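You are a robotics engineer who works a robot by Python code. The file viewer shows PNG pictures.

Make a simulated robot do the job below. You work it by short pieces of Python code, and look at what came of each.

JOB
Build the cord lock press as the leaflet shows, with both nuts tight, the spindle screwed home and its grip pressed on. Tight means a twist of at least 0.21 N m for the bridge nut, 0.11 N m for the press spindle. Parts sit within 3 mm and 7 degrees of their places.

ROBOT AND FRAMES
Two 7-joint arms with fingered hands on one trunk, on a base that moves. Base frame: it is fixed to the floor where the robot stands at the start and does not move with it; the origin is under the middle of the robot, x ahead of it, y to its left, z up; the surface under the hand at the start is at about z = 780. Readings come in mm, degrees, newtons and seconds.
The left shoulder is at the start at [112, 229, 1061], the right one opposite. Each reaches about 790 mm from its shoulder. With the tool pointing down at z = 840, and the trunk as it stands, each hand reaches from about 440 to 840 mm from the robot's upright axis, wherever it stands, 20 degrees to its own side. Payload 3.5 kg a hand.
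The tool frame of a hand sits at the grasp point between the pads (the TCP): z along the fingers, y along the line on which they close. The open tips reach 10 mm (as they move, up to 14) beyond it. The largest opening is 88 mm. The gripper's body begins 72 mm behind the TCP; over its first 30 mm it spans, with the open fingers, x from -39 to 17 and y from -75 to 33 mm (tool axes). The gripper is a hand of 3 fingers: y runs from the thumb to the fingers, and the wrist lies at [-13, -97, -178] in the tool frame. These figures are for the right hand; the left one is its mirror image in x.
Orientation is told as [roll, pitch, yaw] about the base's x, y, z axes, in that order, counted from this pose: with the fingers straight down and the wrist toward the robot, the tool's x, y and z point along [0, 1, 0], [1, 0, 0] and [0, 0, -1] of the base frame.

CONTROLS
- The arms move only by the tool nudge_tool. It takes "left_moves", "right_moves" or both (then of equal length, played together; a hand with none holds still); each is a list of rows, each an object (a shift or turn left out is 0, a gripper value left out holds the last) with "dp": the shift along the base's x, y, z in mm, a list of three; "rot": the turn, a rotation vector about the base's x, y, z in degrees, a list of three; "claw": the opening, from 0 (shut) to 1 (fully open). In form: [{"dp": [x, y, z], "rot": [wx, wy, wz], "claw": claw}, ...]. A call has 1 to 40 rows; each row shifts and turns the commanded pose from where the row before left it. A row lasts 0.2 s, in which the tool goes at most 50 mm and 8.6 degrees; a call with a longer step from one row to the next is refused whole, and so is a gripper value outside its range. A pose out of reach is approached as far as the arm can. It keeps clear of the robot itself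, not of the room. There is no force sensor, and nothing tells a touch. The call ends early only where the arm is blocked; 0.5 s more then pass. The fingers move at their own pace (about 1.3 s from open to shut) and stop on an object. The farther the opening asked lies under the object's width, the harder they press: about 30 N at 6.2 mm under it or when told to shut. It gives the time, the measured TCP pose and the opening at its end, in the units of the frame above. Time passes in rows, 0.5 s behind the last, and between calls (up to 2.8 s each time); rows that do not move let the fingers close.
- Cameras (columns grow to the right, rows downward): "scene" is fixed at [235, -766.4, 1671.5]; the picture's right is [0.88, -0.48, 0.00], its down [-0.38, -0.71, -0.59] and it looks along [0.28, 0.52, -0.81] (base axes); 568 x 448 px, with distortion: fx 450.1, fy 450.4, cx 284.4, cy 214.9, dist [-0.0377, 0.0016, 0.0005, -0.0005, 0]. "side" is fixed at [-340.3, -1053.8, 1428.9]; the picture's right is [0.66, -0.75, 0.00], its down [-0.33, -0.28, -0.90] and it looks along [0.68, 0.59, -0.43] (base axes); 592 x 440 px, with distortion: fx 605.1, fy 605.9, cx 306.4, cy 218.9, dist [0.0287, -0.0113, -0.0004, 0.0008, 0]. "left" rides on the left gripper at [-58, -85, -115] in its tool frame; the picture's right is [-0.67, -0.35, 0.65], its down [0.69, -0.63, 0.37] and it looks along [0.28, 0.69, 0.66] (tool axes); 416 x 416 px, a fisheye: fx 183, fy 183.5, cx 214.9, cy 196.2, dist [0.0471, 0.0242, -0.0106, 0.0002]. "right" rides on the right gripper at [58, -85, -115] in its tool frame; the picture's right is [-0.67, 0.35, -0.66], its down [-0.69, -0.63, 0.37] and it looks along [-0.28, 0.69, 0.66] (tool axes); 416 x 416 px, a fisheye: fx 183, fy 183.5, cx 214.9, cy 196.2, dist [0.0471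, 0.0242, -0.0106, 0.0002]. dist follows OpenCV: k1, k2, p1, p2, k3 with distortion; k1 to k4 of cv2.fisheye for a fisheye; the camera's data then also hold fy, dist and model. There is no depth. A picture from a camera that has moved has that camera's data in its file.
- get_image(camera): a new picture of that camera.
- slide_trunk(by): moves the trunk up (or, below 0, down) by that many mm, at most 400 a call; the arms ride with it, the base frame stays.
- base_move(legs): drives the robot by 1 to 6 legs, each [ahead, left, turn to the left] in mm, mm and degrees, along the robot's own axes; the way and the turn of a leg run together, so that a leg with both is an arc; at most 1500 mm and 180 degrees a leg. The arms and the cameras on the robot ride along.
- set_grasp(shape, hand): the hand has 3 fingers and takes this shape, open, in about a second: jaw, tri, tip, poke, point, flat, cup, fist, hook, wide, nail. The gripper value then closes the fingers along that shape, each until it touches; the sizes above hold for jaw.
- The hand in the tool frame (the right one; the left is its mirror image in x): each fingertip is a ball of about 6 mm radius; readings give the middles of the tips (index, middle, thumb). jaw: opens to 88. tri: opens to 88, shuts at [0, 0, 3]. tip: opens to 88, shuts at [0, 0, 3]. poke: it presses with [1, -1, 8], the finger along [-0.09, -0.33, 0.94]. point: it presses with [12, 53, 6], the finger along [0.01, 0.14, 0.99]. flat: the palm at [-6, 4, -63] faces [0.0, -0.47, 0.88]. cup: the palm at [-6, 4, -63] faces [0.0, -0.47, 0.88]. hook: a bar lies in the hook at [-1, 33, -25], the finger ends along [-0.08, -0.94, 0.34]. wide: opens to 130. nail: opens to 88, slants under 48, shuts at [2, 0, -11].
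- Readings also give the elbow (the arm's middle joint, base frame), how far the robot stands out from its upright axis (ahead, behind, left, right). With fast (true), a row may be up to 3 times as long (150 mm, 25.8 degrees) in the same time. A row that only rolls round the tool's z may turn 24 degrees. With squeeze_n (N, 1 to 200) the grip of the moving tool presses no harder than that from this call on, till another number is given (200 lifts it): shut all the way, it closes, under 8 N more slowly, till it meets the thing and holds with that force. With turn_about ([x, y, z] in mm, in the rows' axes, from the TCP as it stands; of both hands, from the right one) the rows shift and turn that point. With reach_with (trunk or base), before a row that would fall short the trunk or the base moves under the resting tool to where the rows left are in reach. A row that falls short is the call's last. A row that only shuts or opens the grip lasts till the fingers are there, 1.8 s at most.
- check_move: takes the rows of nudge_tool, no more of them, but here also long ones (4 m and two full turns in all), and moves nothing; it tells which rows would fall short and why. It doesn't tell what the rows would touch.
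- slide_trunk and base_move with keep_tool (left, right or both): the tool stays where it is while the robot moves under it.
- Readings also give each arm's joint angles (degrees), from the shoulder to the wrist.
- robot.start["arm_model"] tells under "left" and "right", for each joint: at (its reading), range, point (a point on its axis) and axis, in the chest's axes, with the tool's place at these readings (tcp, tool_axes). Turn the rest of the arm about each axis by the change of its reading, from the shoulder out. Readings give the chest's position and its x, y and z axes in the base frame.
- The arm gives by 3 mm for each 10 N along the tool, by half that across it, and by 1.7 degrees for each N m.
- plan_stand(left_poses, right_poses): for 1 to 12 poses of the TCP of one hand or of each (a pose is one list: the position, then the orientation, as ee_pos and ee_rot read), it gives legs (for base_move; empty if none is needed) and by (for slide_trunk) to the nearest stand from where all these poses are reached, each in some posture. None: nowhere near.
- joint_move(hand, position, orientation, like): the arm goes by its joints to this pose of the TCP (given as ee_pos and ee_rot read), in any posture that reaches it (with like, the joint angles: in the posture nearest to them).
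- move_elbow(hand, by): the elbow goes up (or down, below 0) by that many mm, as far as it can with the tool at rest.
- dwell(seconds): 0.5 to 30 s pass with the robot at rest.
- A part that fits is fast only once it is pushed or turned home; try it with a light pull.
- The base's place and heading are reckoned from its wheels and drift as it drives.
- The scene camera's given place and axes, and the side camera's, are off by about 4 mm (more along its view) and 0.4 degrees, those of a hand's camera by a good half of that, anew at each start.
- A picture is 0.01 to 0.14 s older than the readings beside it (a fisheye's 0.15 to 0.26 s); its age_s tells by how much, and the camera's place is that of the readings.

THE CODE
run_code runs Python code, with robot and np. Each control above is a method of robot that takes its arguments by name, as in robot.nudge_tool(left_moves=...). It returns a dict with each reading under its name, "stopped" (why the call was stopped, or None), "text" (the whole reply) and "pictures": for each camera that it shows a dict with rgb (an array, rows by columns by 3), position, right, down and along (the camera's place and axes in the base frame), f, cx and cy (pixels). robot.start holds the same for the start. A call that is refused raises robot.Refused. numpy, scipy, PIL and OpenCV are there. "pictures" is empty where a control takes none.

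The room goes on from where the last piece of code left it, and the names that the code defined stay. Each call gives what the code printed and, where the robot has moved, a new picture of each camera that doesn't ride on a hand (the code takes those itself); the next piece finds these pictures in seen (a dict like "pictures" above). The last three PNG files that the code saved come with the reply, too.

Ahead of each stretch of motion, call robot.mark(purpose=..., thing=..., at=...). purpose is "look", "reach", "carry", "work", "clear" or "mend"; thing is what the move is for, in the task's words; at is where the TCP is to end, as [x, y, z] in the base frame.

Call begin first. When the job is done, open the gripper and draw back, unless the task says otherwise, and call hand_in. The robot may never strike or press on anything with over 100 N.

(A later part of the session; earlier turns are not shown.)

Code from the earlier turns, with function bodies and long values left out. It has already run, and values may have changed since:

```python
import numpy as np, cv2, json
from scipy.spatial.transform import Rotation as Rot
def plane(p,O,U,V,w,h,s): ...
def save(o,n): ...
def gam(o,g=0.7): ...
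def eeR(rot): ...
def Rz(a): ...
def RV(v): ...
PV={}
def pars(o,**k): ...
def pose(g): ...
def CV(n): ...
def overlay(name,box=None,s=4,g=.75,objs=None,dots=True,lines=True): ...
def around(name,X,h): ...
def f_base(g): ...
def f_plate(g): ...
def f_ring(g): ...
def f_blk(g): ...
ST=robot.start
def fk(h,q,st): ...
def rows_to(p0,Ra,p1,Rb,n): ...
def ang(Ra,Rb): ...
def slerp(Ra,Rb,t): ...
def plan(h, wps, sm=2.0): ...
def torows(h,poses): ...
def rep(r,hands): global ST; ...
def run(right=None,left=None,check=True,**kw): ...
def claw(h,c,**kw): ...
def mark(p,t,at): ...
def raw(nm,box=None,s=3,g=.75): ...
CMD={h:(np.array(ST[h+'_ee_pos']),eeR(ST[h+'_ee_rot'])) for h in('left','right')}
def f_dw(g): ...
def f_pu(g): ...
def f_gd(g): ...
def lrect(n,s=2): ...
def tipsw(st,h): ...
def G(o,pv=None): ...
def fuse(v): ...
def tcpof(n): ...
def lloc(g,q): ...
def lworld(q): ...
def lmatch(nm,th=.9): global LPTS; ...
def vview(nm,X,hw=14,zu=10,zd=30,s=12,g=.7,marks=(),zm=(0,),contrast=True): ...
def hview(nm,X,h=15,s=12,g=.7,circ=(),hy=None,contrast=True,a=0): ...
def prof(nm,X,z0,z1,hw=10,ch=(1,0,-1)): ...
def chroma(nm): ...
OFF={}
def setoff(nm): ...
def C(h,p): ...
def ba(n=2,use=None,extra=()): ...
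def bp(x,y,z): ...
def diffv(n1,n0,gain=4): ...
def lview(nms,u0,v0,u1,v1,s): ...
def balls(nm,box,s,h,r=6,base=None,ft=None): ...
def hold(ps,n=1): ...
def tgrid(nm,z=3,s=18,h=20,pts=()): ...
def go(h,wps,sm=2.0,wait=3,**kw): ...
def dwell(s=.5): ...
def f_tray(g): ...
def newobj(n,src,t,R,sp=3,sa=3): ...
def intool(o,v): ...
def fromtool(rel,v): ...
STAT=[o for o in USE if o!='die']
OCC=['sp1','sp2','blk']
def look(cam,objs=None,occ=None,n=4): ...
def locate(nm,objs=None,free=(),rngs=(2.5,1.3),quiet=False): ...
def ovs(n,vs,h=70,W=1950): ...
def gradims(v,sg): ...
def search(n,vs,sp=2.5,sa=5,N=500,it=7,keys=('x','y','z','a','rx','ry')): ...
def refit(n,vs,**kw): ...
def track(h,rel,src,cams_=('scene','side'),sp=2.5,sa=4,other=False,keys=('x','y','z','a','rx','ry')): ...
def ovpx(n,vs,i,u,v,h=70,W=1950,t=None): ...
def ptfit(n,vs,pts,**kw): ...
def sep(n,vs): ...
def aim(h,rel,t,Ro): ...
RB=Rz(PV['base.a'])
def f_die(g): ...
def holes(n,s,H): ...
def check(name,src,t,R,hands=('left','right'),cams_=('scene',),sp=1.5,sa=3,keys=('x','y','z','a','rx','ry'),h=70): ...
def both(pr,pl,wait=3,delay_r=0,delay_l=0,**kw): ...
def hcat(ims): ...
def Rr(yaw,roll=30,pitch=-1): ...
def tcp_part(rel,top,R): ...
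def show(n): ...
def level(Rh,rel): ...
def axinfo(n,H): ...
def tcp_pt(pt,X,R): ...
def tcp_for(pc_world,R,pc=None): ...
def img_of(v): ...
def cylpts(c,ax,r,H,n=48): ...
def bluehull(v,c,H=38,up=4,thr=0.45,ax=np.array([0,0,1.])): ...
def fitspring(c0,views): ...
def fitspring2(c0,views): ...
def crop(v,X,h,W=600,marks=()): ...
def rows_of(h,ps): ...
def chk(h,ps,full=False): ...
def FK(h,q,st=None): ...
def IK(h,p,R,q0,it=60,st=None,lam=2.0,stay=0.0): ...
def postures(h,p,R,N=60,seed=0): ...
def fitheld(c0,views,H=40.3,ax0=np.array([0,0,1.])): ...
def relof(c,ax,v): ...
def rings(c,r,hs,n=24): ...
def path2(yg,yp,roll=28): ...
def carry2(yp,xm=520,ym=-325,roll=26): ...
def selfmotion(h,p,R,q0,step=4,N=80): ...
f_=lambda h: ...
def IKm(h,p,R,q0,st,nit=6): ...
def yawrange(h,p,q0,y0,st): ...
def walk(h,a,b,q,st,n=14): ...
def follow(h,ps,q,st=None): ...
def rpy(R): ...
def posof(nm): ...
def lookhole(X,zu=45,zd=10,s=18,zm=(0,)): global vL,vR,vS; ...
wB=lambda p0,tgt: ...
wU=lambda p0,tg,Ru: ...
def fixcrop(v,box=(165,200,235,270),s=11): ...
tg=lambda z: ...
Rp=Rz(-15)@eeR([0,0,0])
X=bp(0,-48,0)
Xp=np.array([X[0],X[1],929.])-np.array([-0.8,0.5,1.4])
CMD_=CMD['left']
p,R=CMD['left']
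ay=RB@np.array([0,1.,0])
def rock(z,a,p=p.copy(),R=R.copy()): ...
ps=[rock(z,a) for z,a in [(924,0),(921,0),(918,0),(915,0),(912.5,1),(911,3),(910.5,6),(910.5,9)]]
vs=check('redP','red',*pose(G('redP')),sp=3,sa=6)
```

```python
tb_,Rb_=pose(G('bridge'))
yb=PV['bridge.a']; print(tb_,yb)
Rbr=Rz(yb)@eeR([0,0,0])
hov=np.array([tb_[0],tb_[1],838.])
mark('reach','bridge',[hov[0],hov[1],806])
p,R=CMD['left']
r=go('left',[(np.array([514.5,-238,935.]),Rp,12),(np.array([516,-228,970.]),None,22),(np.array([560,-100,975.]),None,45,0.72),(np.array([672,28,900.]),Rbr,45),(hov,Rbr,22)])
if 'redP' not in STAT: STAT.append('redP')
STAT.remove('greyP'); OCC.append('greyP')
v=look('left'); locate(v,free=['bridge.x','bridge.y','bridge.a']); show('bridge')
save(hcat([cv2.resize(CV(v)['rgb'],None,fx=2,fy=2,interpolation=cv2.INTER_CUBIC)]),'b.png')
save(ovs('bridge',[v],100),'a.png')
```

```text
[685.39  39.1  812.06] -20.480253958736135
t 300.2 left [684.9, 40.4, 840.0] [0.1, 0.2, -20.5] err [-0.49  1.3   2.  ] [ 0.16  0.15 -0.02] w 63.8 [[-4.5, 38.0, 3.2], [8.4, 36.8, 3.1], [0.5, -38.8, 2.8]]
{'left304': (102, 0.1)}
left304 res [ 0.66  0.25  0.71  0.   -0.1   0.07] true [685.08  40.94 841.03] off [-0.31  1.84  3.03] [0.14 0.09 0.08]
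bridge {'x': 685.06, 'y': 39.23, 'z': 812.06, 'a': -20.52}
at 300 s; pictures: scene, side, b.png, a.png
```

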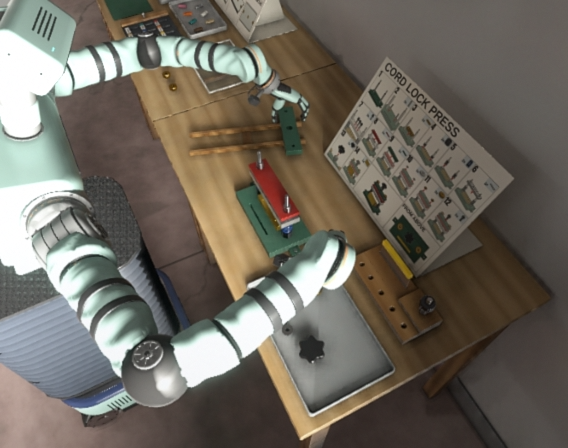

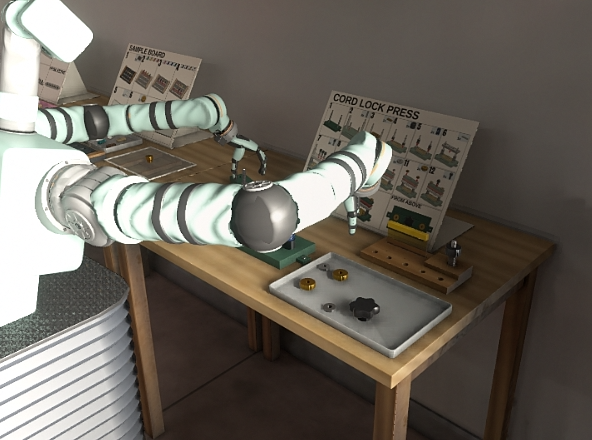

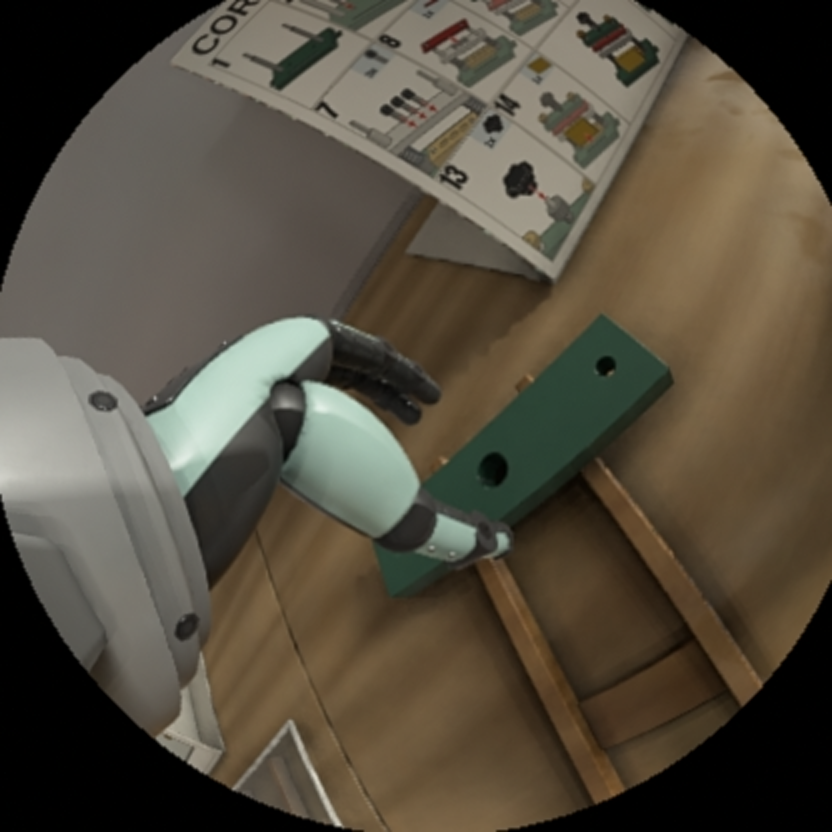

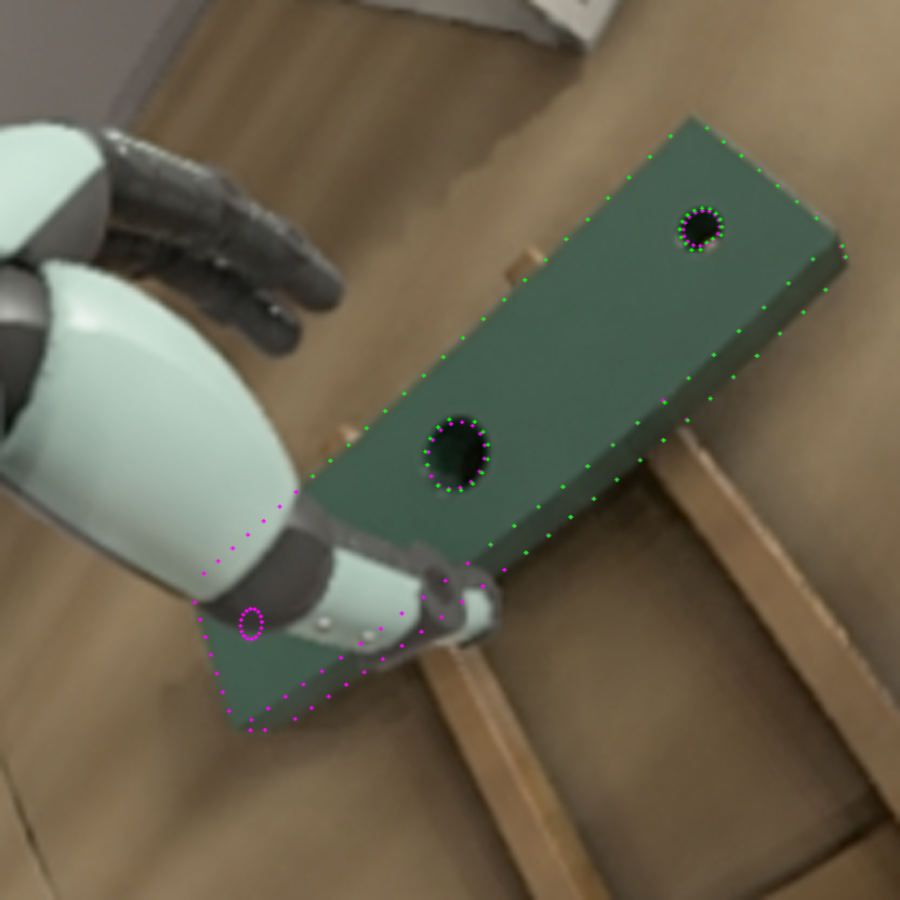

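```python
tb_,Rb_=pose(G('bridge'))
Rg=Rz(PV['bridge.a'])@eeR([0,-2,0])
pt=tb_+[0,0,-9.0]
tg=pt-Rg@np.array([-0.3,-0.5,3.2])
print(tg)
pc=tg-OFF['left'][0]; Rc=OFF['left'][1].T@Rg
mark('reach','bridge',list(tg))
r=go('left',[(pc+[0,0,8],Rc,12),(pc,Rc,6)])
v=look('left'); locate(v); print(tcpof(v)[0]-tg); intool('bridge',v) if False else None
t_,R_=tcpof(v); print(R_.T@(tb_-t_))
```

```text
[685.53  39.37 806.27]
t 302.1 left [684.6, 37.0, 805.3] [-0.2, -1.9, -20.3] err [-1.24 -0.54  2.05] [-0.02  0.26  0.29] w 63.8 [[-4.5, 38.0, 3.2], [8.4, 36.8, 3.1], [0.5, -38.8, 2.8]]
{'left305': (92, 0.22)}
left305 res [ 0.52  0.65  0.68  0.01 -0.04 -0.05] true [685.44  37.83 806.06] off [-0.4   0.3   2.81] [-0.05  0.28  0.19]
[-0.09 -1.54 -0.21]
[ 1.15 -0.64 -6.03]
at 302 s; pictures: scene, side
```

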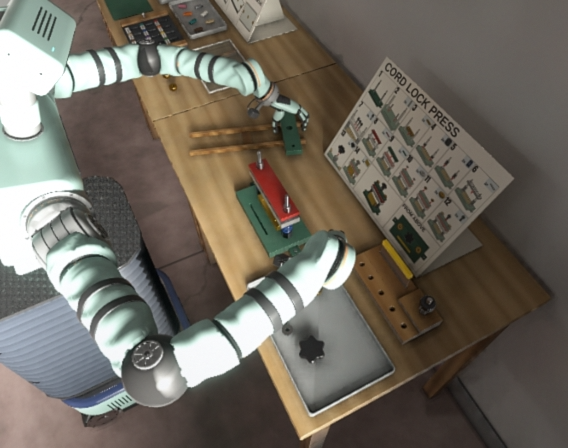

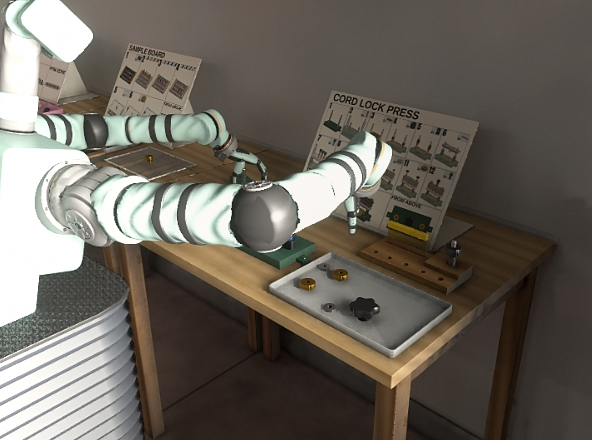

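```python
p,R=CMD['left']
r=run(left=[[p,R,0.2]]+[[p,R,None]]*1,squeeze_n=17)
STAT.remove('bridge')
mark('carry','bridge',list(bp(0,0,118)))
relB=(R_.T@(tb_-t_),R_.T@Rb_)
r=go('left',[(p+[0,0,8],None,4),(p+[-3,0,30],None,12)])
n,vs,rel=track('left',relB,'bridge')
relB=rel
save(ovs(n,vs,100),'a.png')
```

```text
t 303.6 left [684.8, 36.8, 805.2] [-0.2, -1.8, -20.5] err [-1.04 -0.74  1.95] [0.02 0.35 0.09] w 35.6 [[-5.1, 24.0, 4.4], [10.2, 24.4, 4.3], [-0.1, -27.3, 2.6]]
t 306.2 left [683.5, 37.6, 835.7] [-0.2, -2.1, -20.6] err [0.66 0.06 2.45] [-0.09  0.07 -0.01] w 34.4 [[-4.3, 24.1, 2.3], [8.8, 24.2, 3.3], [-0.2, -26.6, 2.9]]
{'left306': (16, 0.04)}
left306 res [ 0.5   0.18  0.16  0.05 -0.05  0.09] true [683.01  38.12 836.35] off [0.18 0.58 3.11] [-0.1   0.06  0.13]
{'left306': (79, 0.19), 'scene307': (93, 0.19)}
bridge_306 {'x': 681.65, 'y': 39.36, 'z': 841.12, 'a': -19.75, 'rx': -1.17, 'ry': -0.9}
in tool [ 0.67 -1.54 -4.83] [ 1.2  -0.94 -0.73] {'left306': 79, 'scene307': 93, 'side308': 0}
at 306 s; pictures: scene, side, a.png
```

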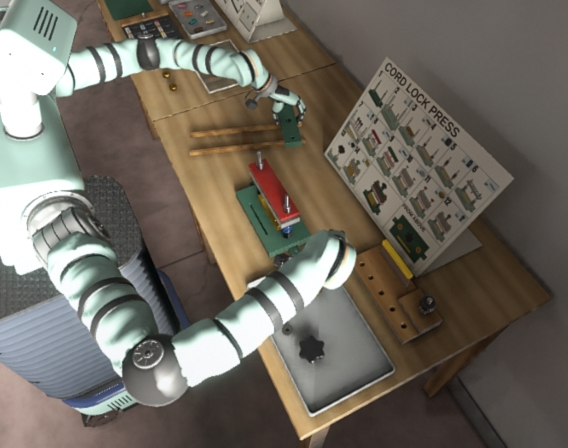

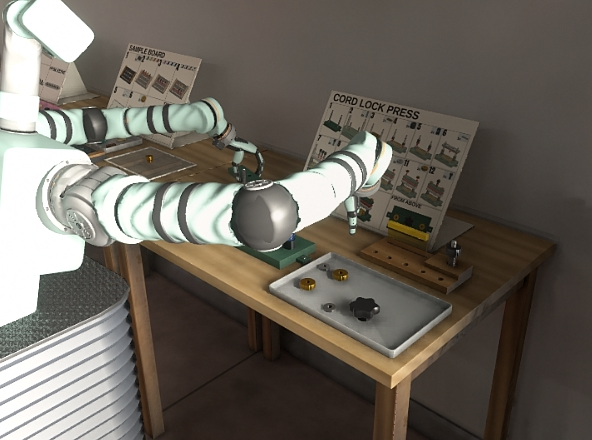

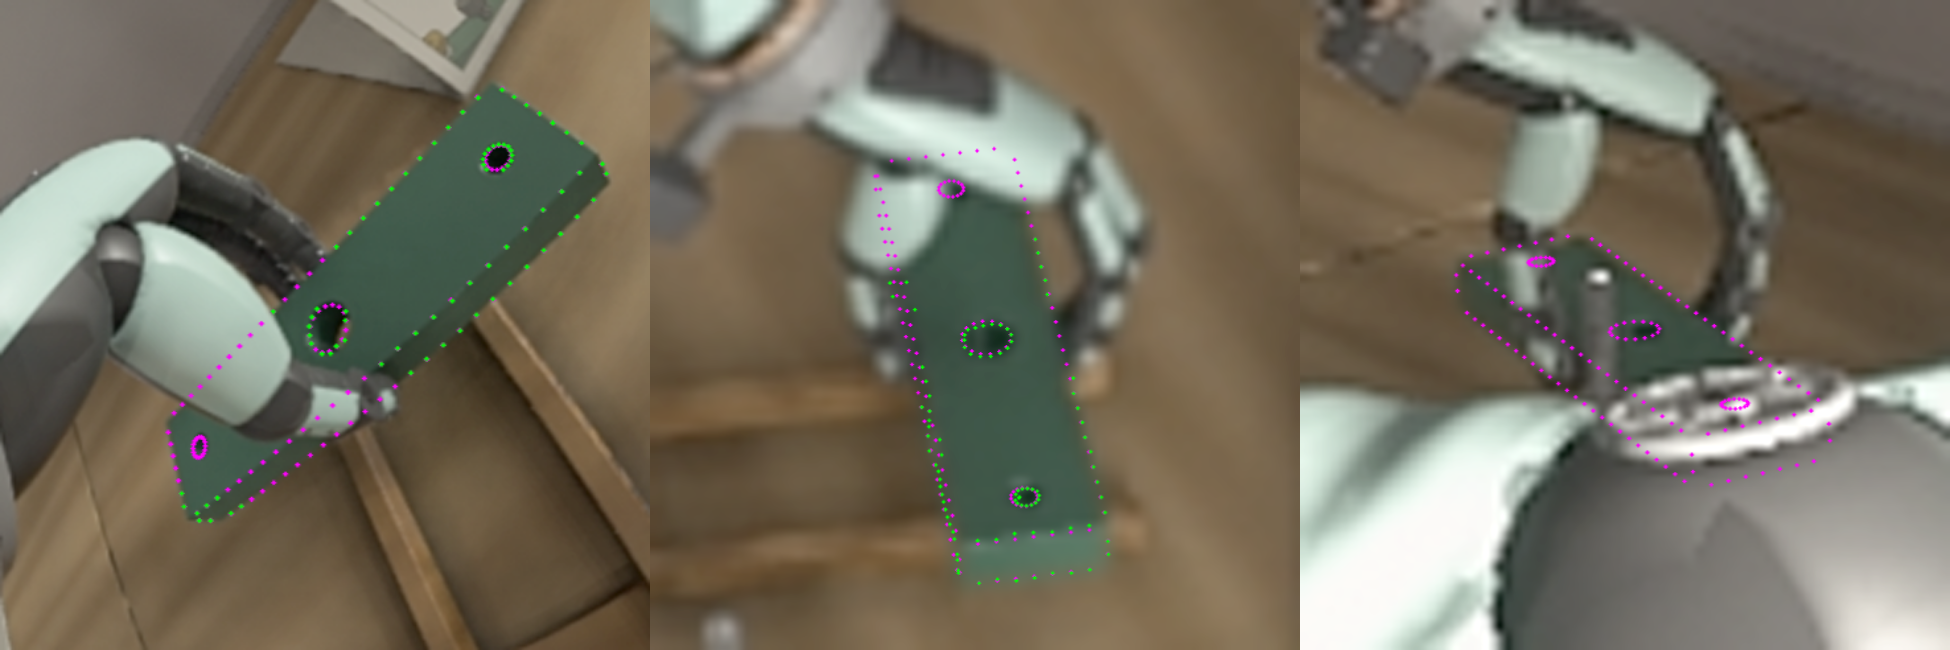

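```python
OFF['left']=(np.array([-0.5,0.5,1.3]),np.eye(3))
ph,Rh=aim('left',relB,bp(0,0,142+8+16),RB)
print(ph,rpy(Rh))
p,R=CMD['left']
r=go('left',[(np.array([650,38,880.]),None,28),(np.array([560,15,974.]),Rh,40),(ph+[0,35,8],Rh,40),(ph,Rh,14)])
n,vs,rel=track('left',relB,'bridge',other=True)
holes(n,69.8,16)
save(ovs(n,vs,100),'a.png')
```

```text
[ 517.69 -193.54  963.77] [0.9441174186151495, -1.196754156541778, -2.9763615741494043]
t 309.9 left [517.5, -193.2, 966.3] [1.0, -1.1, -3.1] err [-0.19  0.34  2.53] [ 0.06  0.09 -0.12] w 34.8 [[-4.3, 24.1, 2.3], [8.8, 24.2, 3.3], [-0.2, -26.6, 2.9]]
{'left309': (348, 0.16)}
left309 res [-0.19  0.75 -0.7   0.02 -0.08  0.02] true [ 517.21 -192.41  965.75] off [-0.49  1.13  1.98] [ 0.01 -0.04 -0.22]
{'right312': (436, 0.26)}
right312 res [ 0.45  0.06 -0.64  0.   -0.13 -0.12] true [ 524.19 -419.34  897.07] off [ 2.19  0.66 -2.93] [ 0.04  0.08 -0.04]
{'left309': (73, 0.24), 'scene310': (84, 0.17), 'side311': (18, 0.28), 'right312': (98, 0.26)}
bridge_309 {'x': 515.72, 'y': -191.85, 'z': 968.74, 'a': -2.02, 'rx': -2.25, 'ry': 0.04}
in tool [ 0.52 -1.46 -3.01] [ 1.26 -3.2  -1.19] {'left309': 73, 'scene310': 84, 'side311': 18, 'right312': 98}
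holes [ -0.17  -0.16 146.13] [  0.36  -0.05 151.62] yaw 0.22
at 310 s; pictures: scene, side, a.png
```

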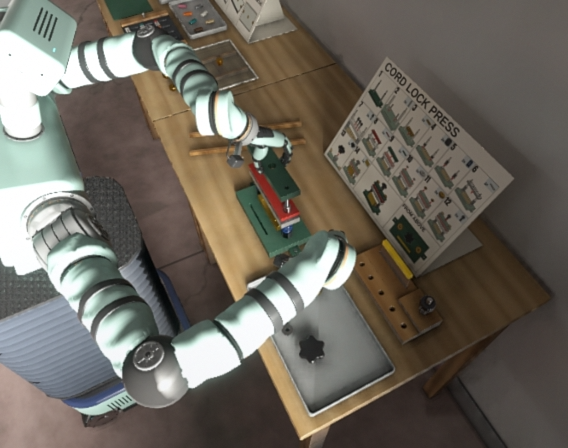

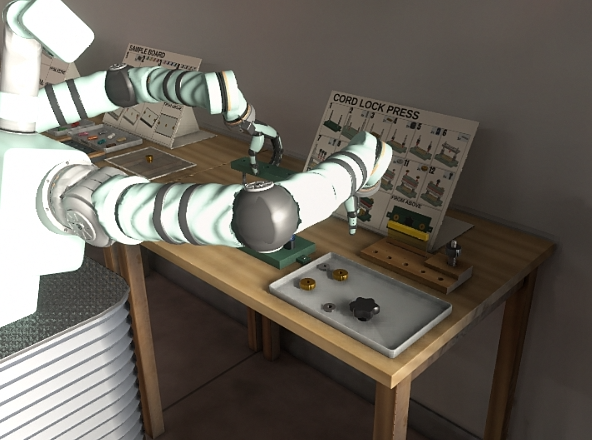

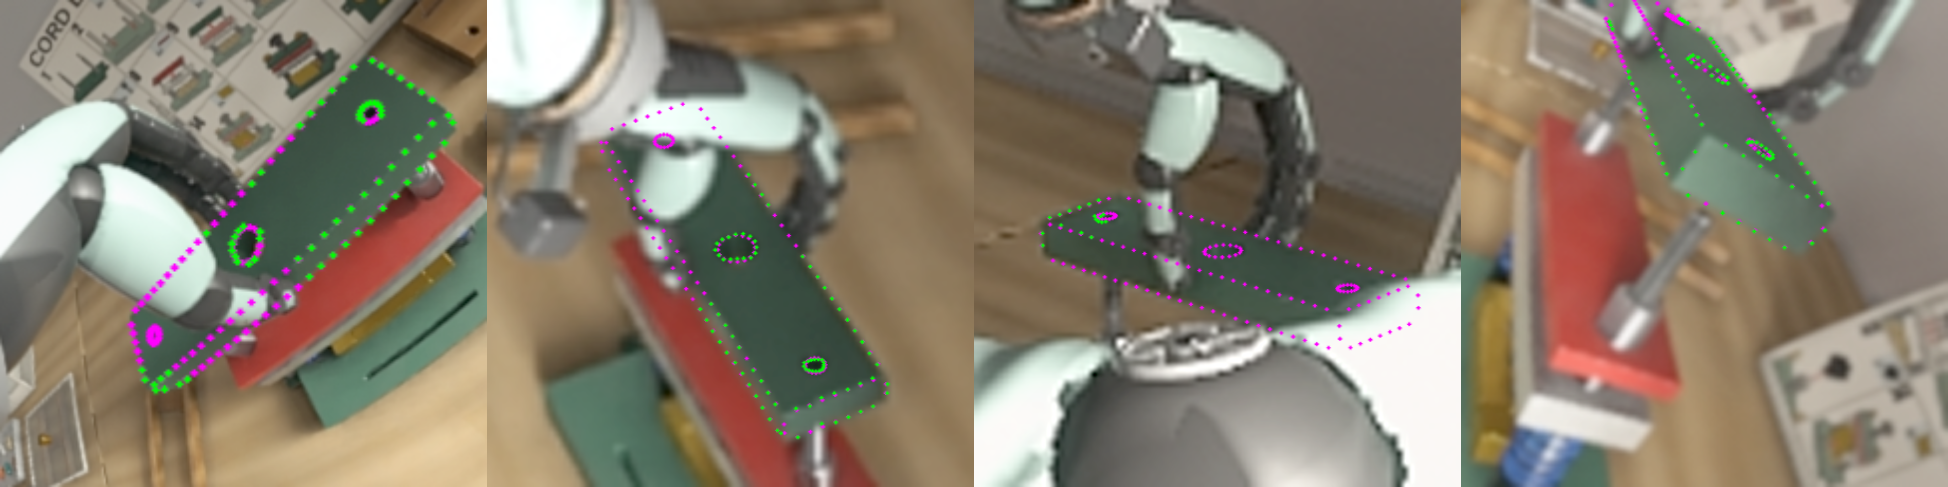

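```python
def creep(rel,dz,dy_deg): return (rel[0]+[0,0,dz],RV(np.array([0,dy_deg,0.]))@rel[1])
def tilt_sign(rel0,rel1): return Rot.from_matrix(rel1[1]@rel0[1].T).as_rotvec(degrees=True)
d=tilt_sign(relB,rel); print('creep rotvec (tool)',d)
rel2=(rel[0]+[0,0,0.4],RV(d*0.2)@rel[1])
ps=[]
for zb in (147,144.5,142.5,140.5,138.5,136):
    a_,b_=aim('left',rel2,bp(0,0,zb+16),RB); ps.append([a_,b_,None])
r=run(left=hold(ps,2))
n,vs,rel3=track('left',rel2,'bridge',other=True)
holes(n,69.8,16)
save(ovs(n,vs,100),'a.png')
```

```text
creep rotvec (tool) [ 0.05 -2.26 -0.48]
t 311.8 left [516.8, -194.6, 952.8] [4.0, -1.2, -3.2] err [-0.76 -0.65  1.51] [ 0.35 -0.02  0.15] w 34.3 [[-5.0, 24.5, 3.7], [8.8, 24.2, 3.3], [-0.1, -26.9, 2.7]]
{'left313': (323, 0.13)}
left313 res [ 0.85  0.08 -0.52 -0.09  0.04  0.06] true [ 516.68 -194.08  952.77] off [-0.89 -0.13  1.47] [ 0.17 -0.01  0.23]
{'right316': (422, 0.24)}
right316 res [ 0.4  -0.01 -0.75  0.02 -0.14 -0.12] true [ 524.09 -419.36  897.01] off [ 2.09  0.64 -2.99] [ 0.06  0.07 -0.05]
{'left313': (70, 0.23), 'scene314': (78, 0.17), 'side315': (9, 0.14), 'right316': (100, 0.21)}
bridge_313 {'x': 515.24, 'y': -193.52, 'z': 955.41, 'a': -2.57, 'rx': 1.94, 'ry': 0.68}
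in tool [ 0.66 -1.41 -2.63] [ 1.9  -1.88 -0.45] {'left313': 70, 'scene314': 78, 'side315': 9, 'right316': 100}
holes [ -0.06  -0.67 137.9 ] [ -0.92  -0.58 133.17] yaw -0.34
at 312 s; pictures: scene, side, a.png
```

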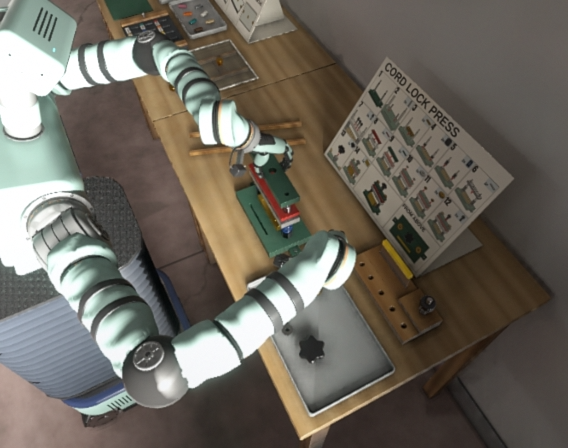

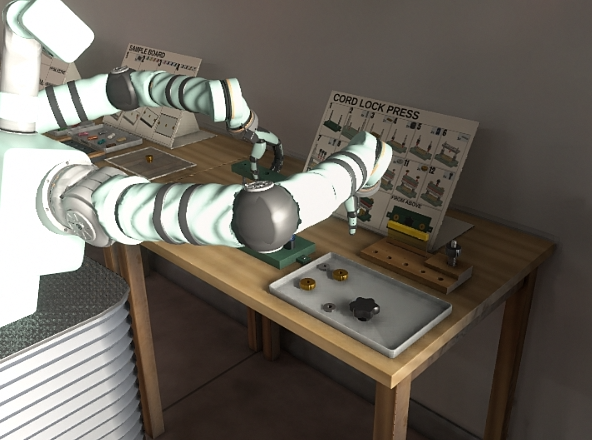

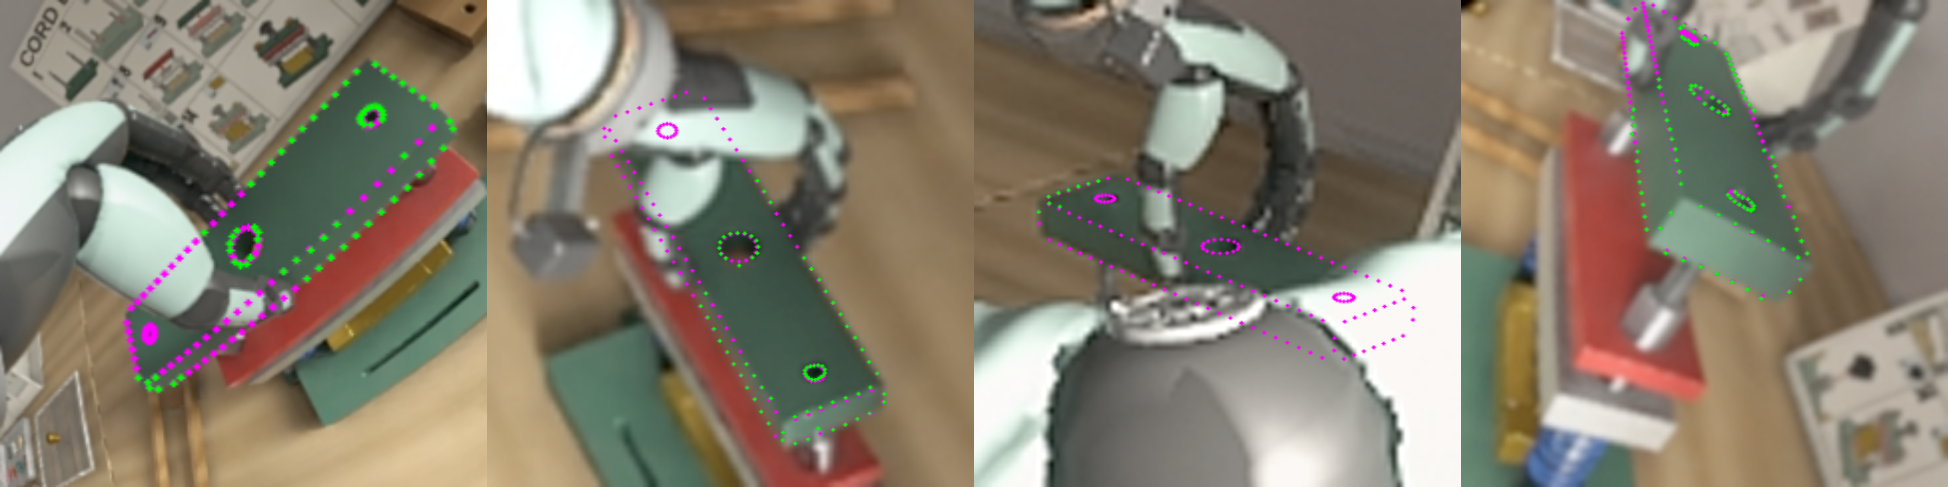

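```python
ps=[]
for zb,fr in ((135,0.6),(133,1),(130,1),(126.5,1),(123,1),(120,1)):
    a_,b_=aim('left',rel3,bp(0,0,zb+16),RV(RB@np.array([1.9*(1-fr),0,0]))@RB); ps.append([a_,b_,None])
r=run(left=hold(ps,2))
n,vs,rel4=track('left',rel3,'bridge',other=True)
holes(n,69.8,16)
save(ovs(n,vs,100),'a.png')
```

```text
t 313.5 left [517.3, -193.1, 938.5] [1.9, -1.7, -2.9] err [-0.65 -0.22  2.7 ] [0.19 0.18 0.05] w 33.8 [[-4.3, 23.1, 4.4], [8.8, 24.2, 3.3], [-0.6, -27.6, 3.1]]
{'left317': (319, 0.11)}
left317 res [-0.31  0.76 -0.41 -0.01 -0.02  0.01] true [ 516.95 -192.39  937.56] off [-1.    0.49  1.76] [0.13 0.14 0.11]
{'right320': (424, 0.25)}
right320 res [ 0.23 -0.02 -0.62 -0.01 -0.15 -0.12] true [ 524.11 -419.42  897.08] off [ 2.11  0.58 -2.92] [ 0.03  0.06 -0.05]
{'left317': (74, 0.2), 'scene318': (77, 0.15), 'right320': (88, 0.19)}
bridge_317 {'x': 514.94, 'y': -192.09, 'z': 939.94, 'a': -1.93, 'rx': -0.9, 'ry': -0.53}
in tool [ 0.27 -1.95 -2.44] [ 1.23 -2.73 -0.9 ] {'left317': 74, 'scene318': 77, 'side319': 0, 'right320': 88}
holes [ -0.87  -0.01 118.97] [ -0.16   0.01 121.17] yaw 0.3
at 314 s; pictures: scene, side, a.png
```

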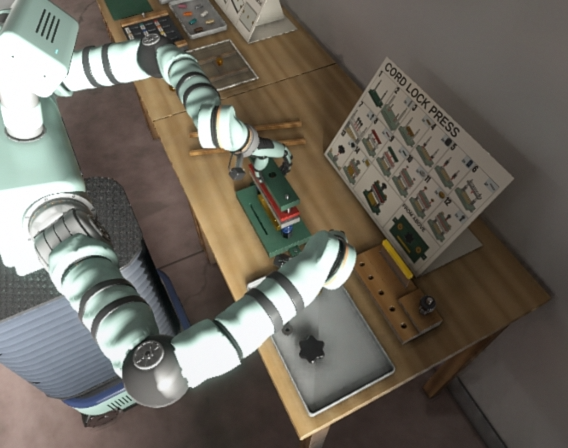

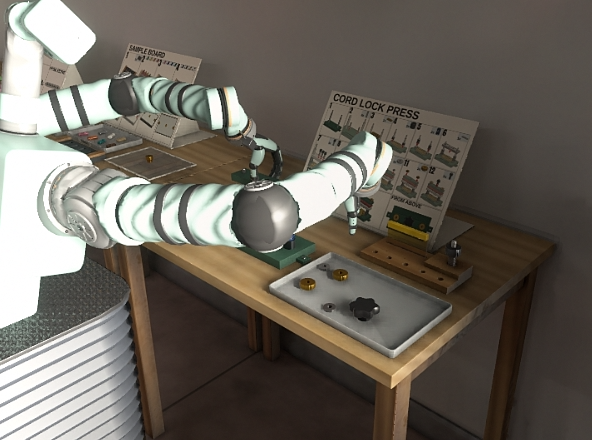

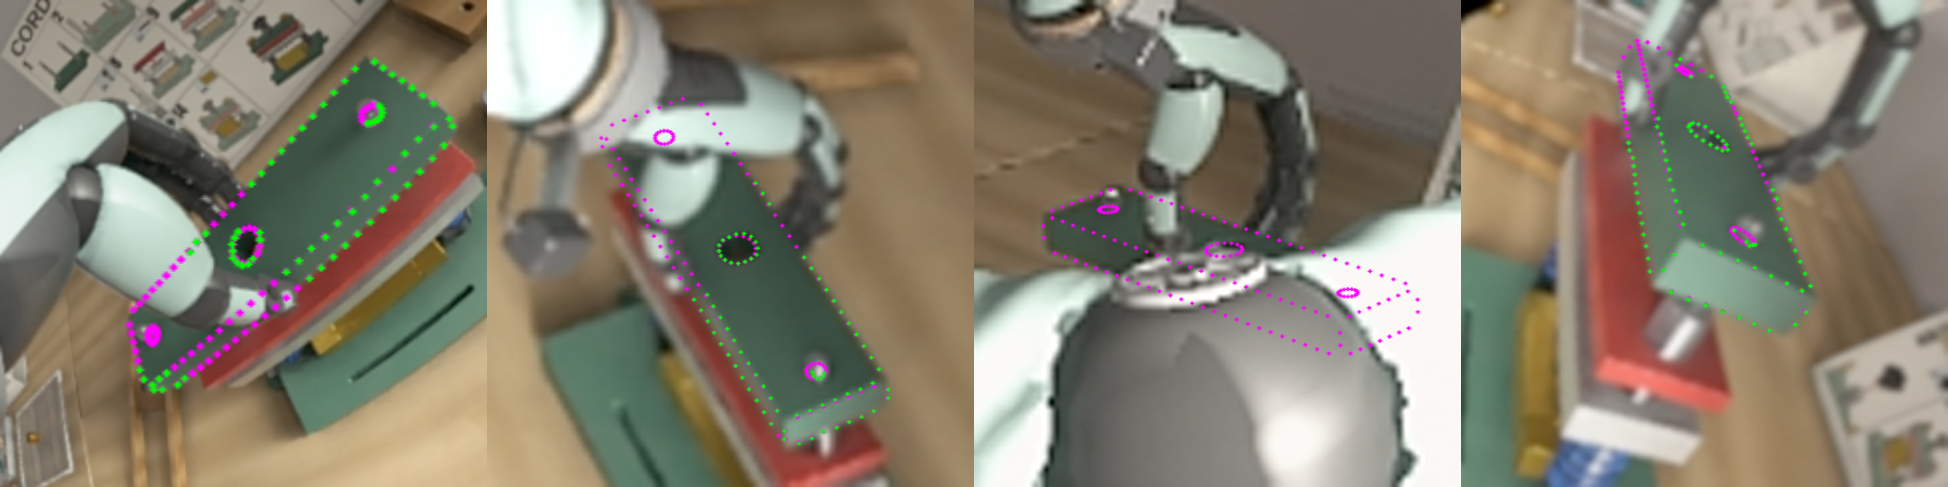

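```python
ps=[]
for zb,fr in ((117,0.4),(114,0.6),(111,0.6),(109,0.6),(107,0.6)):
    a_,b_=aim('left',rel4,bp(0.2,0,zb+16),RV(RB@np.array([-0.9*(1-fr),0,0]))@RB); ps.append([a_,b_,None])
ps=hold(ps,1)+[[a_,b_,0.7]]
r=run(left=hold(ps,2))
vs=check('brP','bridge',bp(0,0,124),RB,h=100)
holes('brP',69.8,16)
```

```text
t 316.4 left [518.7, -192.1, 924.3] [2.2, -1.2, -3.4] err [-0.07  1.05  1.59] [-0.04  0.16 -0.14] w 64.2 [[-4.9, 36.7, 3.5], [10.4, 37.0, 2.6], [-0.3, -37.3, 3.2]]
{'left321': (317, 0.16)}
left321 res [ 0.65 -0.21  0.62 -0.08  0.02 -0.02] true [ 518.09 -191.93  924.63] off [-0.69  1.22  1.92] [-0.2   0.13 -0.15]
{'right322': (409, 0.23)}
right322 res [-0.33 -0.03 -0.64  0.02 -0.14 -0.13] true [ 523.6  -419.28  897.31] off [ 1.6   0.72 -2.69] [ 0.02  0.03 -0.06]
{'left321': (69, 0.13), 'right322': (101, 0.18), 'scene323': (85, 0.15)}
brP {'x': 515.99, 'y': -192.31, 'z': 928.9, 'a': -2.26, 'rx': 0.15, 'ry': -0.41}
in tool [-0.35 -1.98 -4.32] [ 0.85 -1.88 -1.13] {'left321': 69, 'right322': 101, 'scene323': 85}
in base frame [  0.4    0.08 125.02]
holes [  0.55   0.12 109.21] [  0.47   0.12 108.83] yaw -0.03
at 316 s; pictures: scene, side, a.png
```

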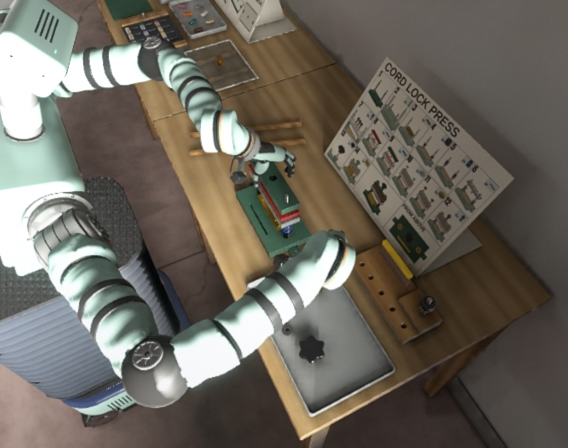

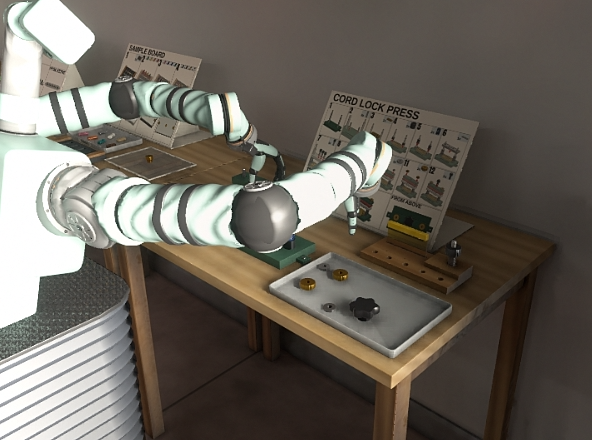

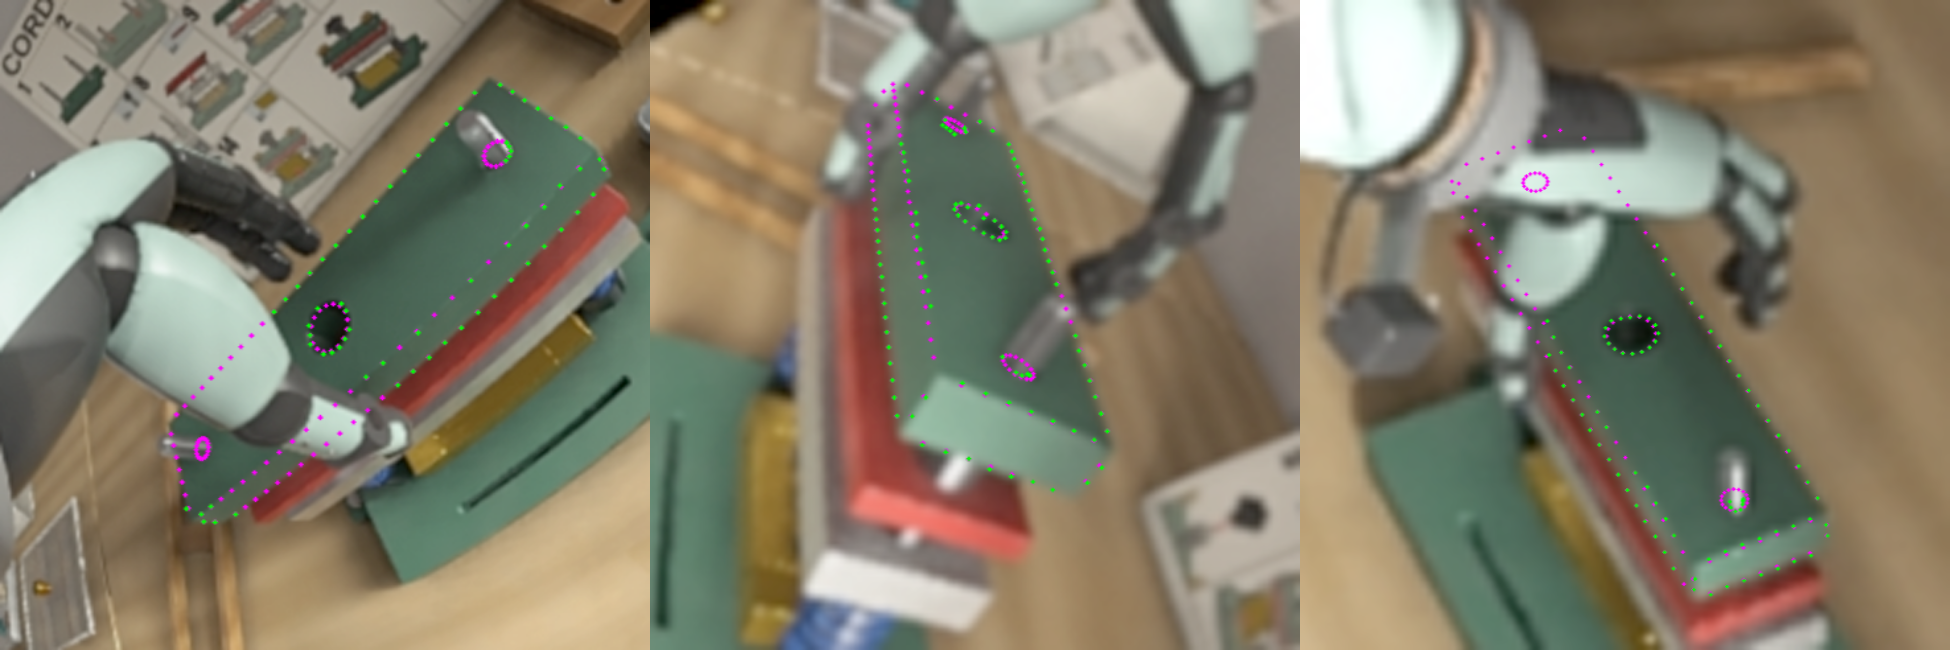

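```python
STAT.append('brP')
if 'redP' in STAT: STAT.remove('redP'); OCC.append('redP')
w2=posof('w2'); print(w2,STAT)
mark('reach','washer',[w2[0],w2[1],795])
r=robot.set_grasp(shape='nail',hand='right'); rep(r,['right'])
p,R=CMD['left']
RO=Rz(-50)@eeR([0,0,0]); PO=np.array([564,-10,925.])
pl=plan('left',[(p+[0,0,20],None,10),(p+[2,15,48],None,20),(np.array([545,-70,972.]),Rz(-30)@eeR([0,0,0]),35),(PO,RO,25)])
Rw=Rr(0,0,0)
pr=plan('right',[(np.array([w2[0]-1,w2[1]-8,850.]),Rr(5,0,0),16,0.39),(np.array([w2[0],w2[1],818.])-OFF['right'][0],Rw,12)])
print(len(pl),len(pr),chk('right',pr))
r=both(pr,pl,3)
v=look('right'); locate(v); print(tcpof(v))
save(hcat([cv2.resize(CV(v)['rgb'],None,fx=2,fy=2,interpolation=cv2.INTER_CUBIC),crop(v,w2+[0,0,12],45,832)]),'a.png')
```

```text
[ 513.17 -360.13  792.27] ['base', 'nut1', 'nut2', 'w1', 'w2', 'guard', 'brP']
t 317.3 right [523.6, -419.3, 898.4] [0.0, -0.8, 40.1] err [ 1.6  0.7 -1.6] [-0.13  0.15  0.1 ] w 79.6 [[-0.3, 47.5, 2.1], [-7.9, -3.3, -39.7], [0.4, -48.3, 1.8]]
13 10 every row is in reach
t 320.9 right [512.2, -360.2, 819.2] [-0.1, 0.0, 0.4] err [ 0.63  0.65 -1.49] [-0.1 -0.   0.4] w 34.2 [[0.6, 23.3, -11.5], [-7.9, -3.3, -39.7], [1.0, -24.0, -12.2]]
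t 320.9 left [562.7, -9.8, 926.3] [0.0, 0.0, -49.9] err [-1.3  0.2  1.3] [0.  0.  0.1] w 64.3 [[-4.9, 36.7, 3.5], [10.4, 37.0, 2.6], [-0.3, -37.3, 3.2]]
{'right324': (251, 0.18)}
right324 res [ 0.12 -0.55 -0.34 -0.01 -0.07 -0.07] true [ 512.62 -360.49  819.33] off [ 1.05  0.36 -1.36] [-0.   -0.11  0.26]
(array([ 512.62, -360.49,  819.33]), array([[-0.,  1.,  0.],
       [ 1.,  0., -0.],
       [-0.,  0., -1.]]))
at 321 s; pictures: scene, side, a.png
```

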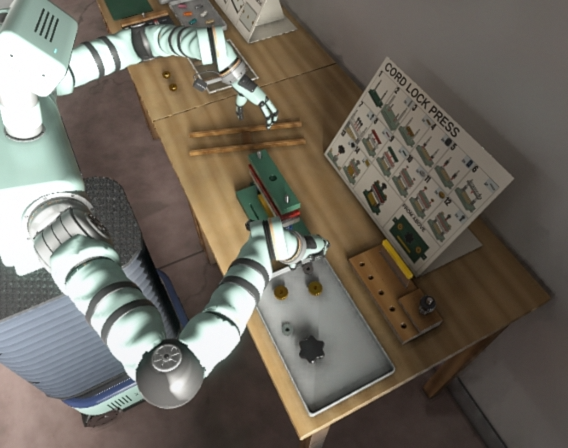

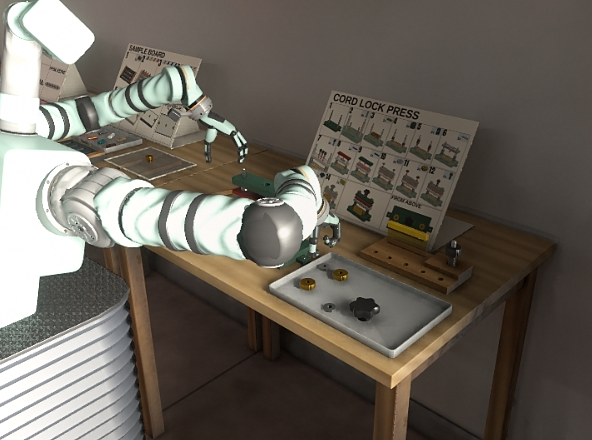

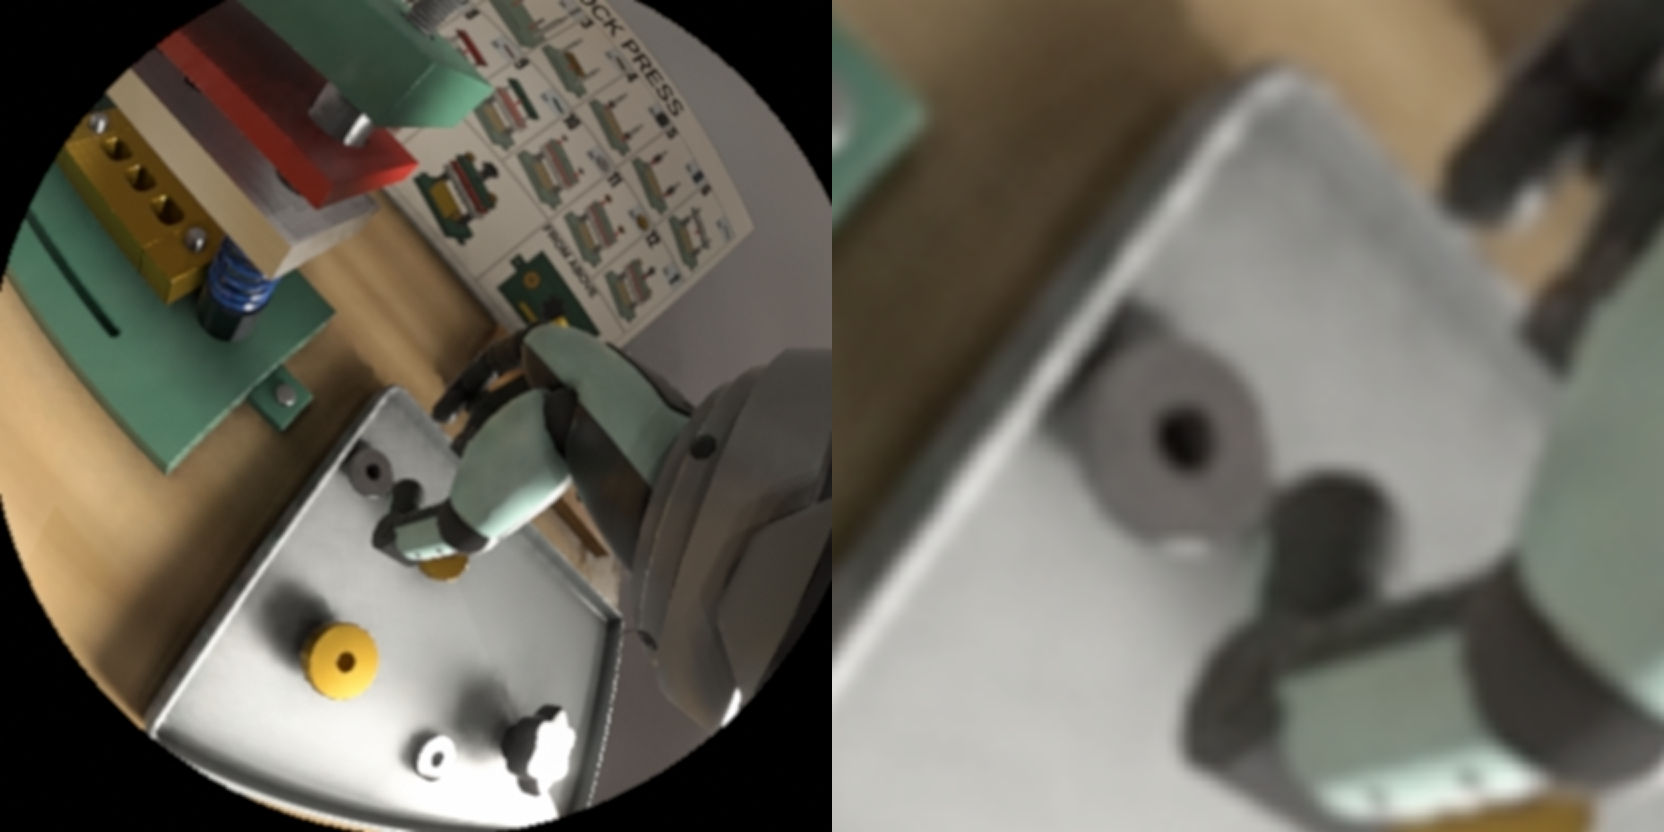

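```python
t_,R_=tcpof(v); vR=v
vS=look('scene'); vD=look('side')
def xz(nm,c,hw=75,zu=70,zd=45,s=6,y=None):
    q=CV(nm); o=plane(q,np.array([c[0]-hw,c[1],c[2]+zu]),[1,0,0],[0,0,-1],2*hw,zu+zd,s)
    o=gam(o,.7).copy()
    for x in range(-70,71,10):
        for z in range(-40,71,10):
            cv2.circle(o,(int((hw+x)*s),int((zu-z)*s)),1 if (x or z) else 3,(0,255,0),-1)
    cv2.putText(o,nm,(3,14),0,.45,(255,255,0),1); return o
save(hcat([xz(vS,t_),xz(vD,t_)]),'a.png')
save(hcat([xz(vR,t_,s=6),hview(vR,[530,-370,801],h=45,s=7.66,circ=[(-17,10,12)])]),'b.png')
```

```text
at 321 s; pictures: a.png, b.png
```

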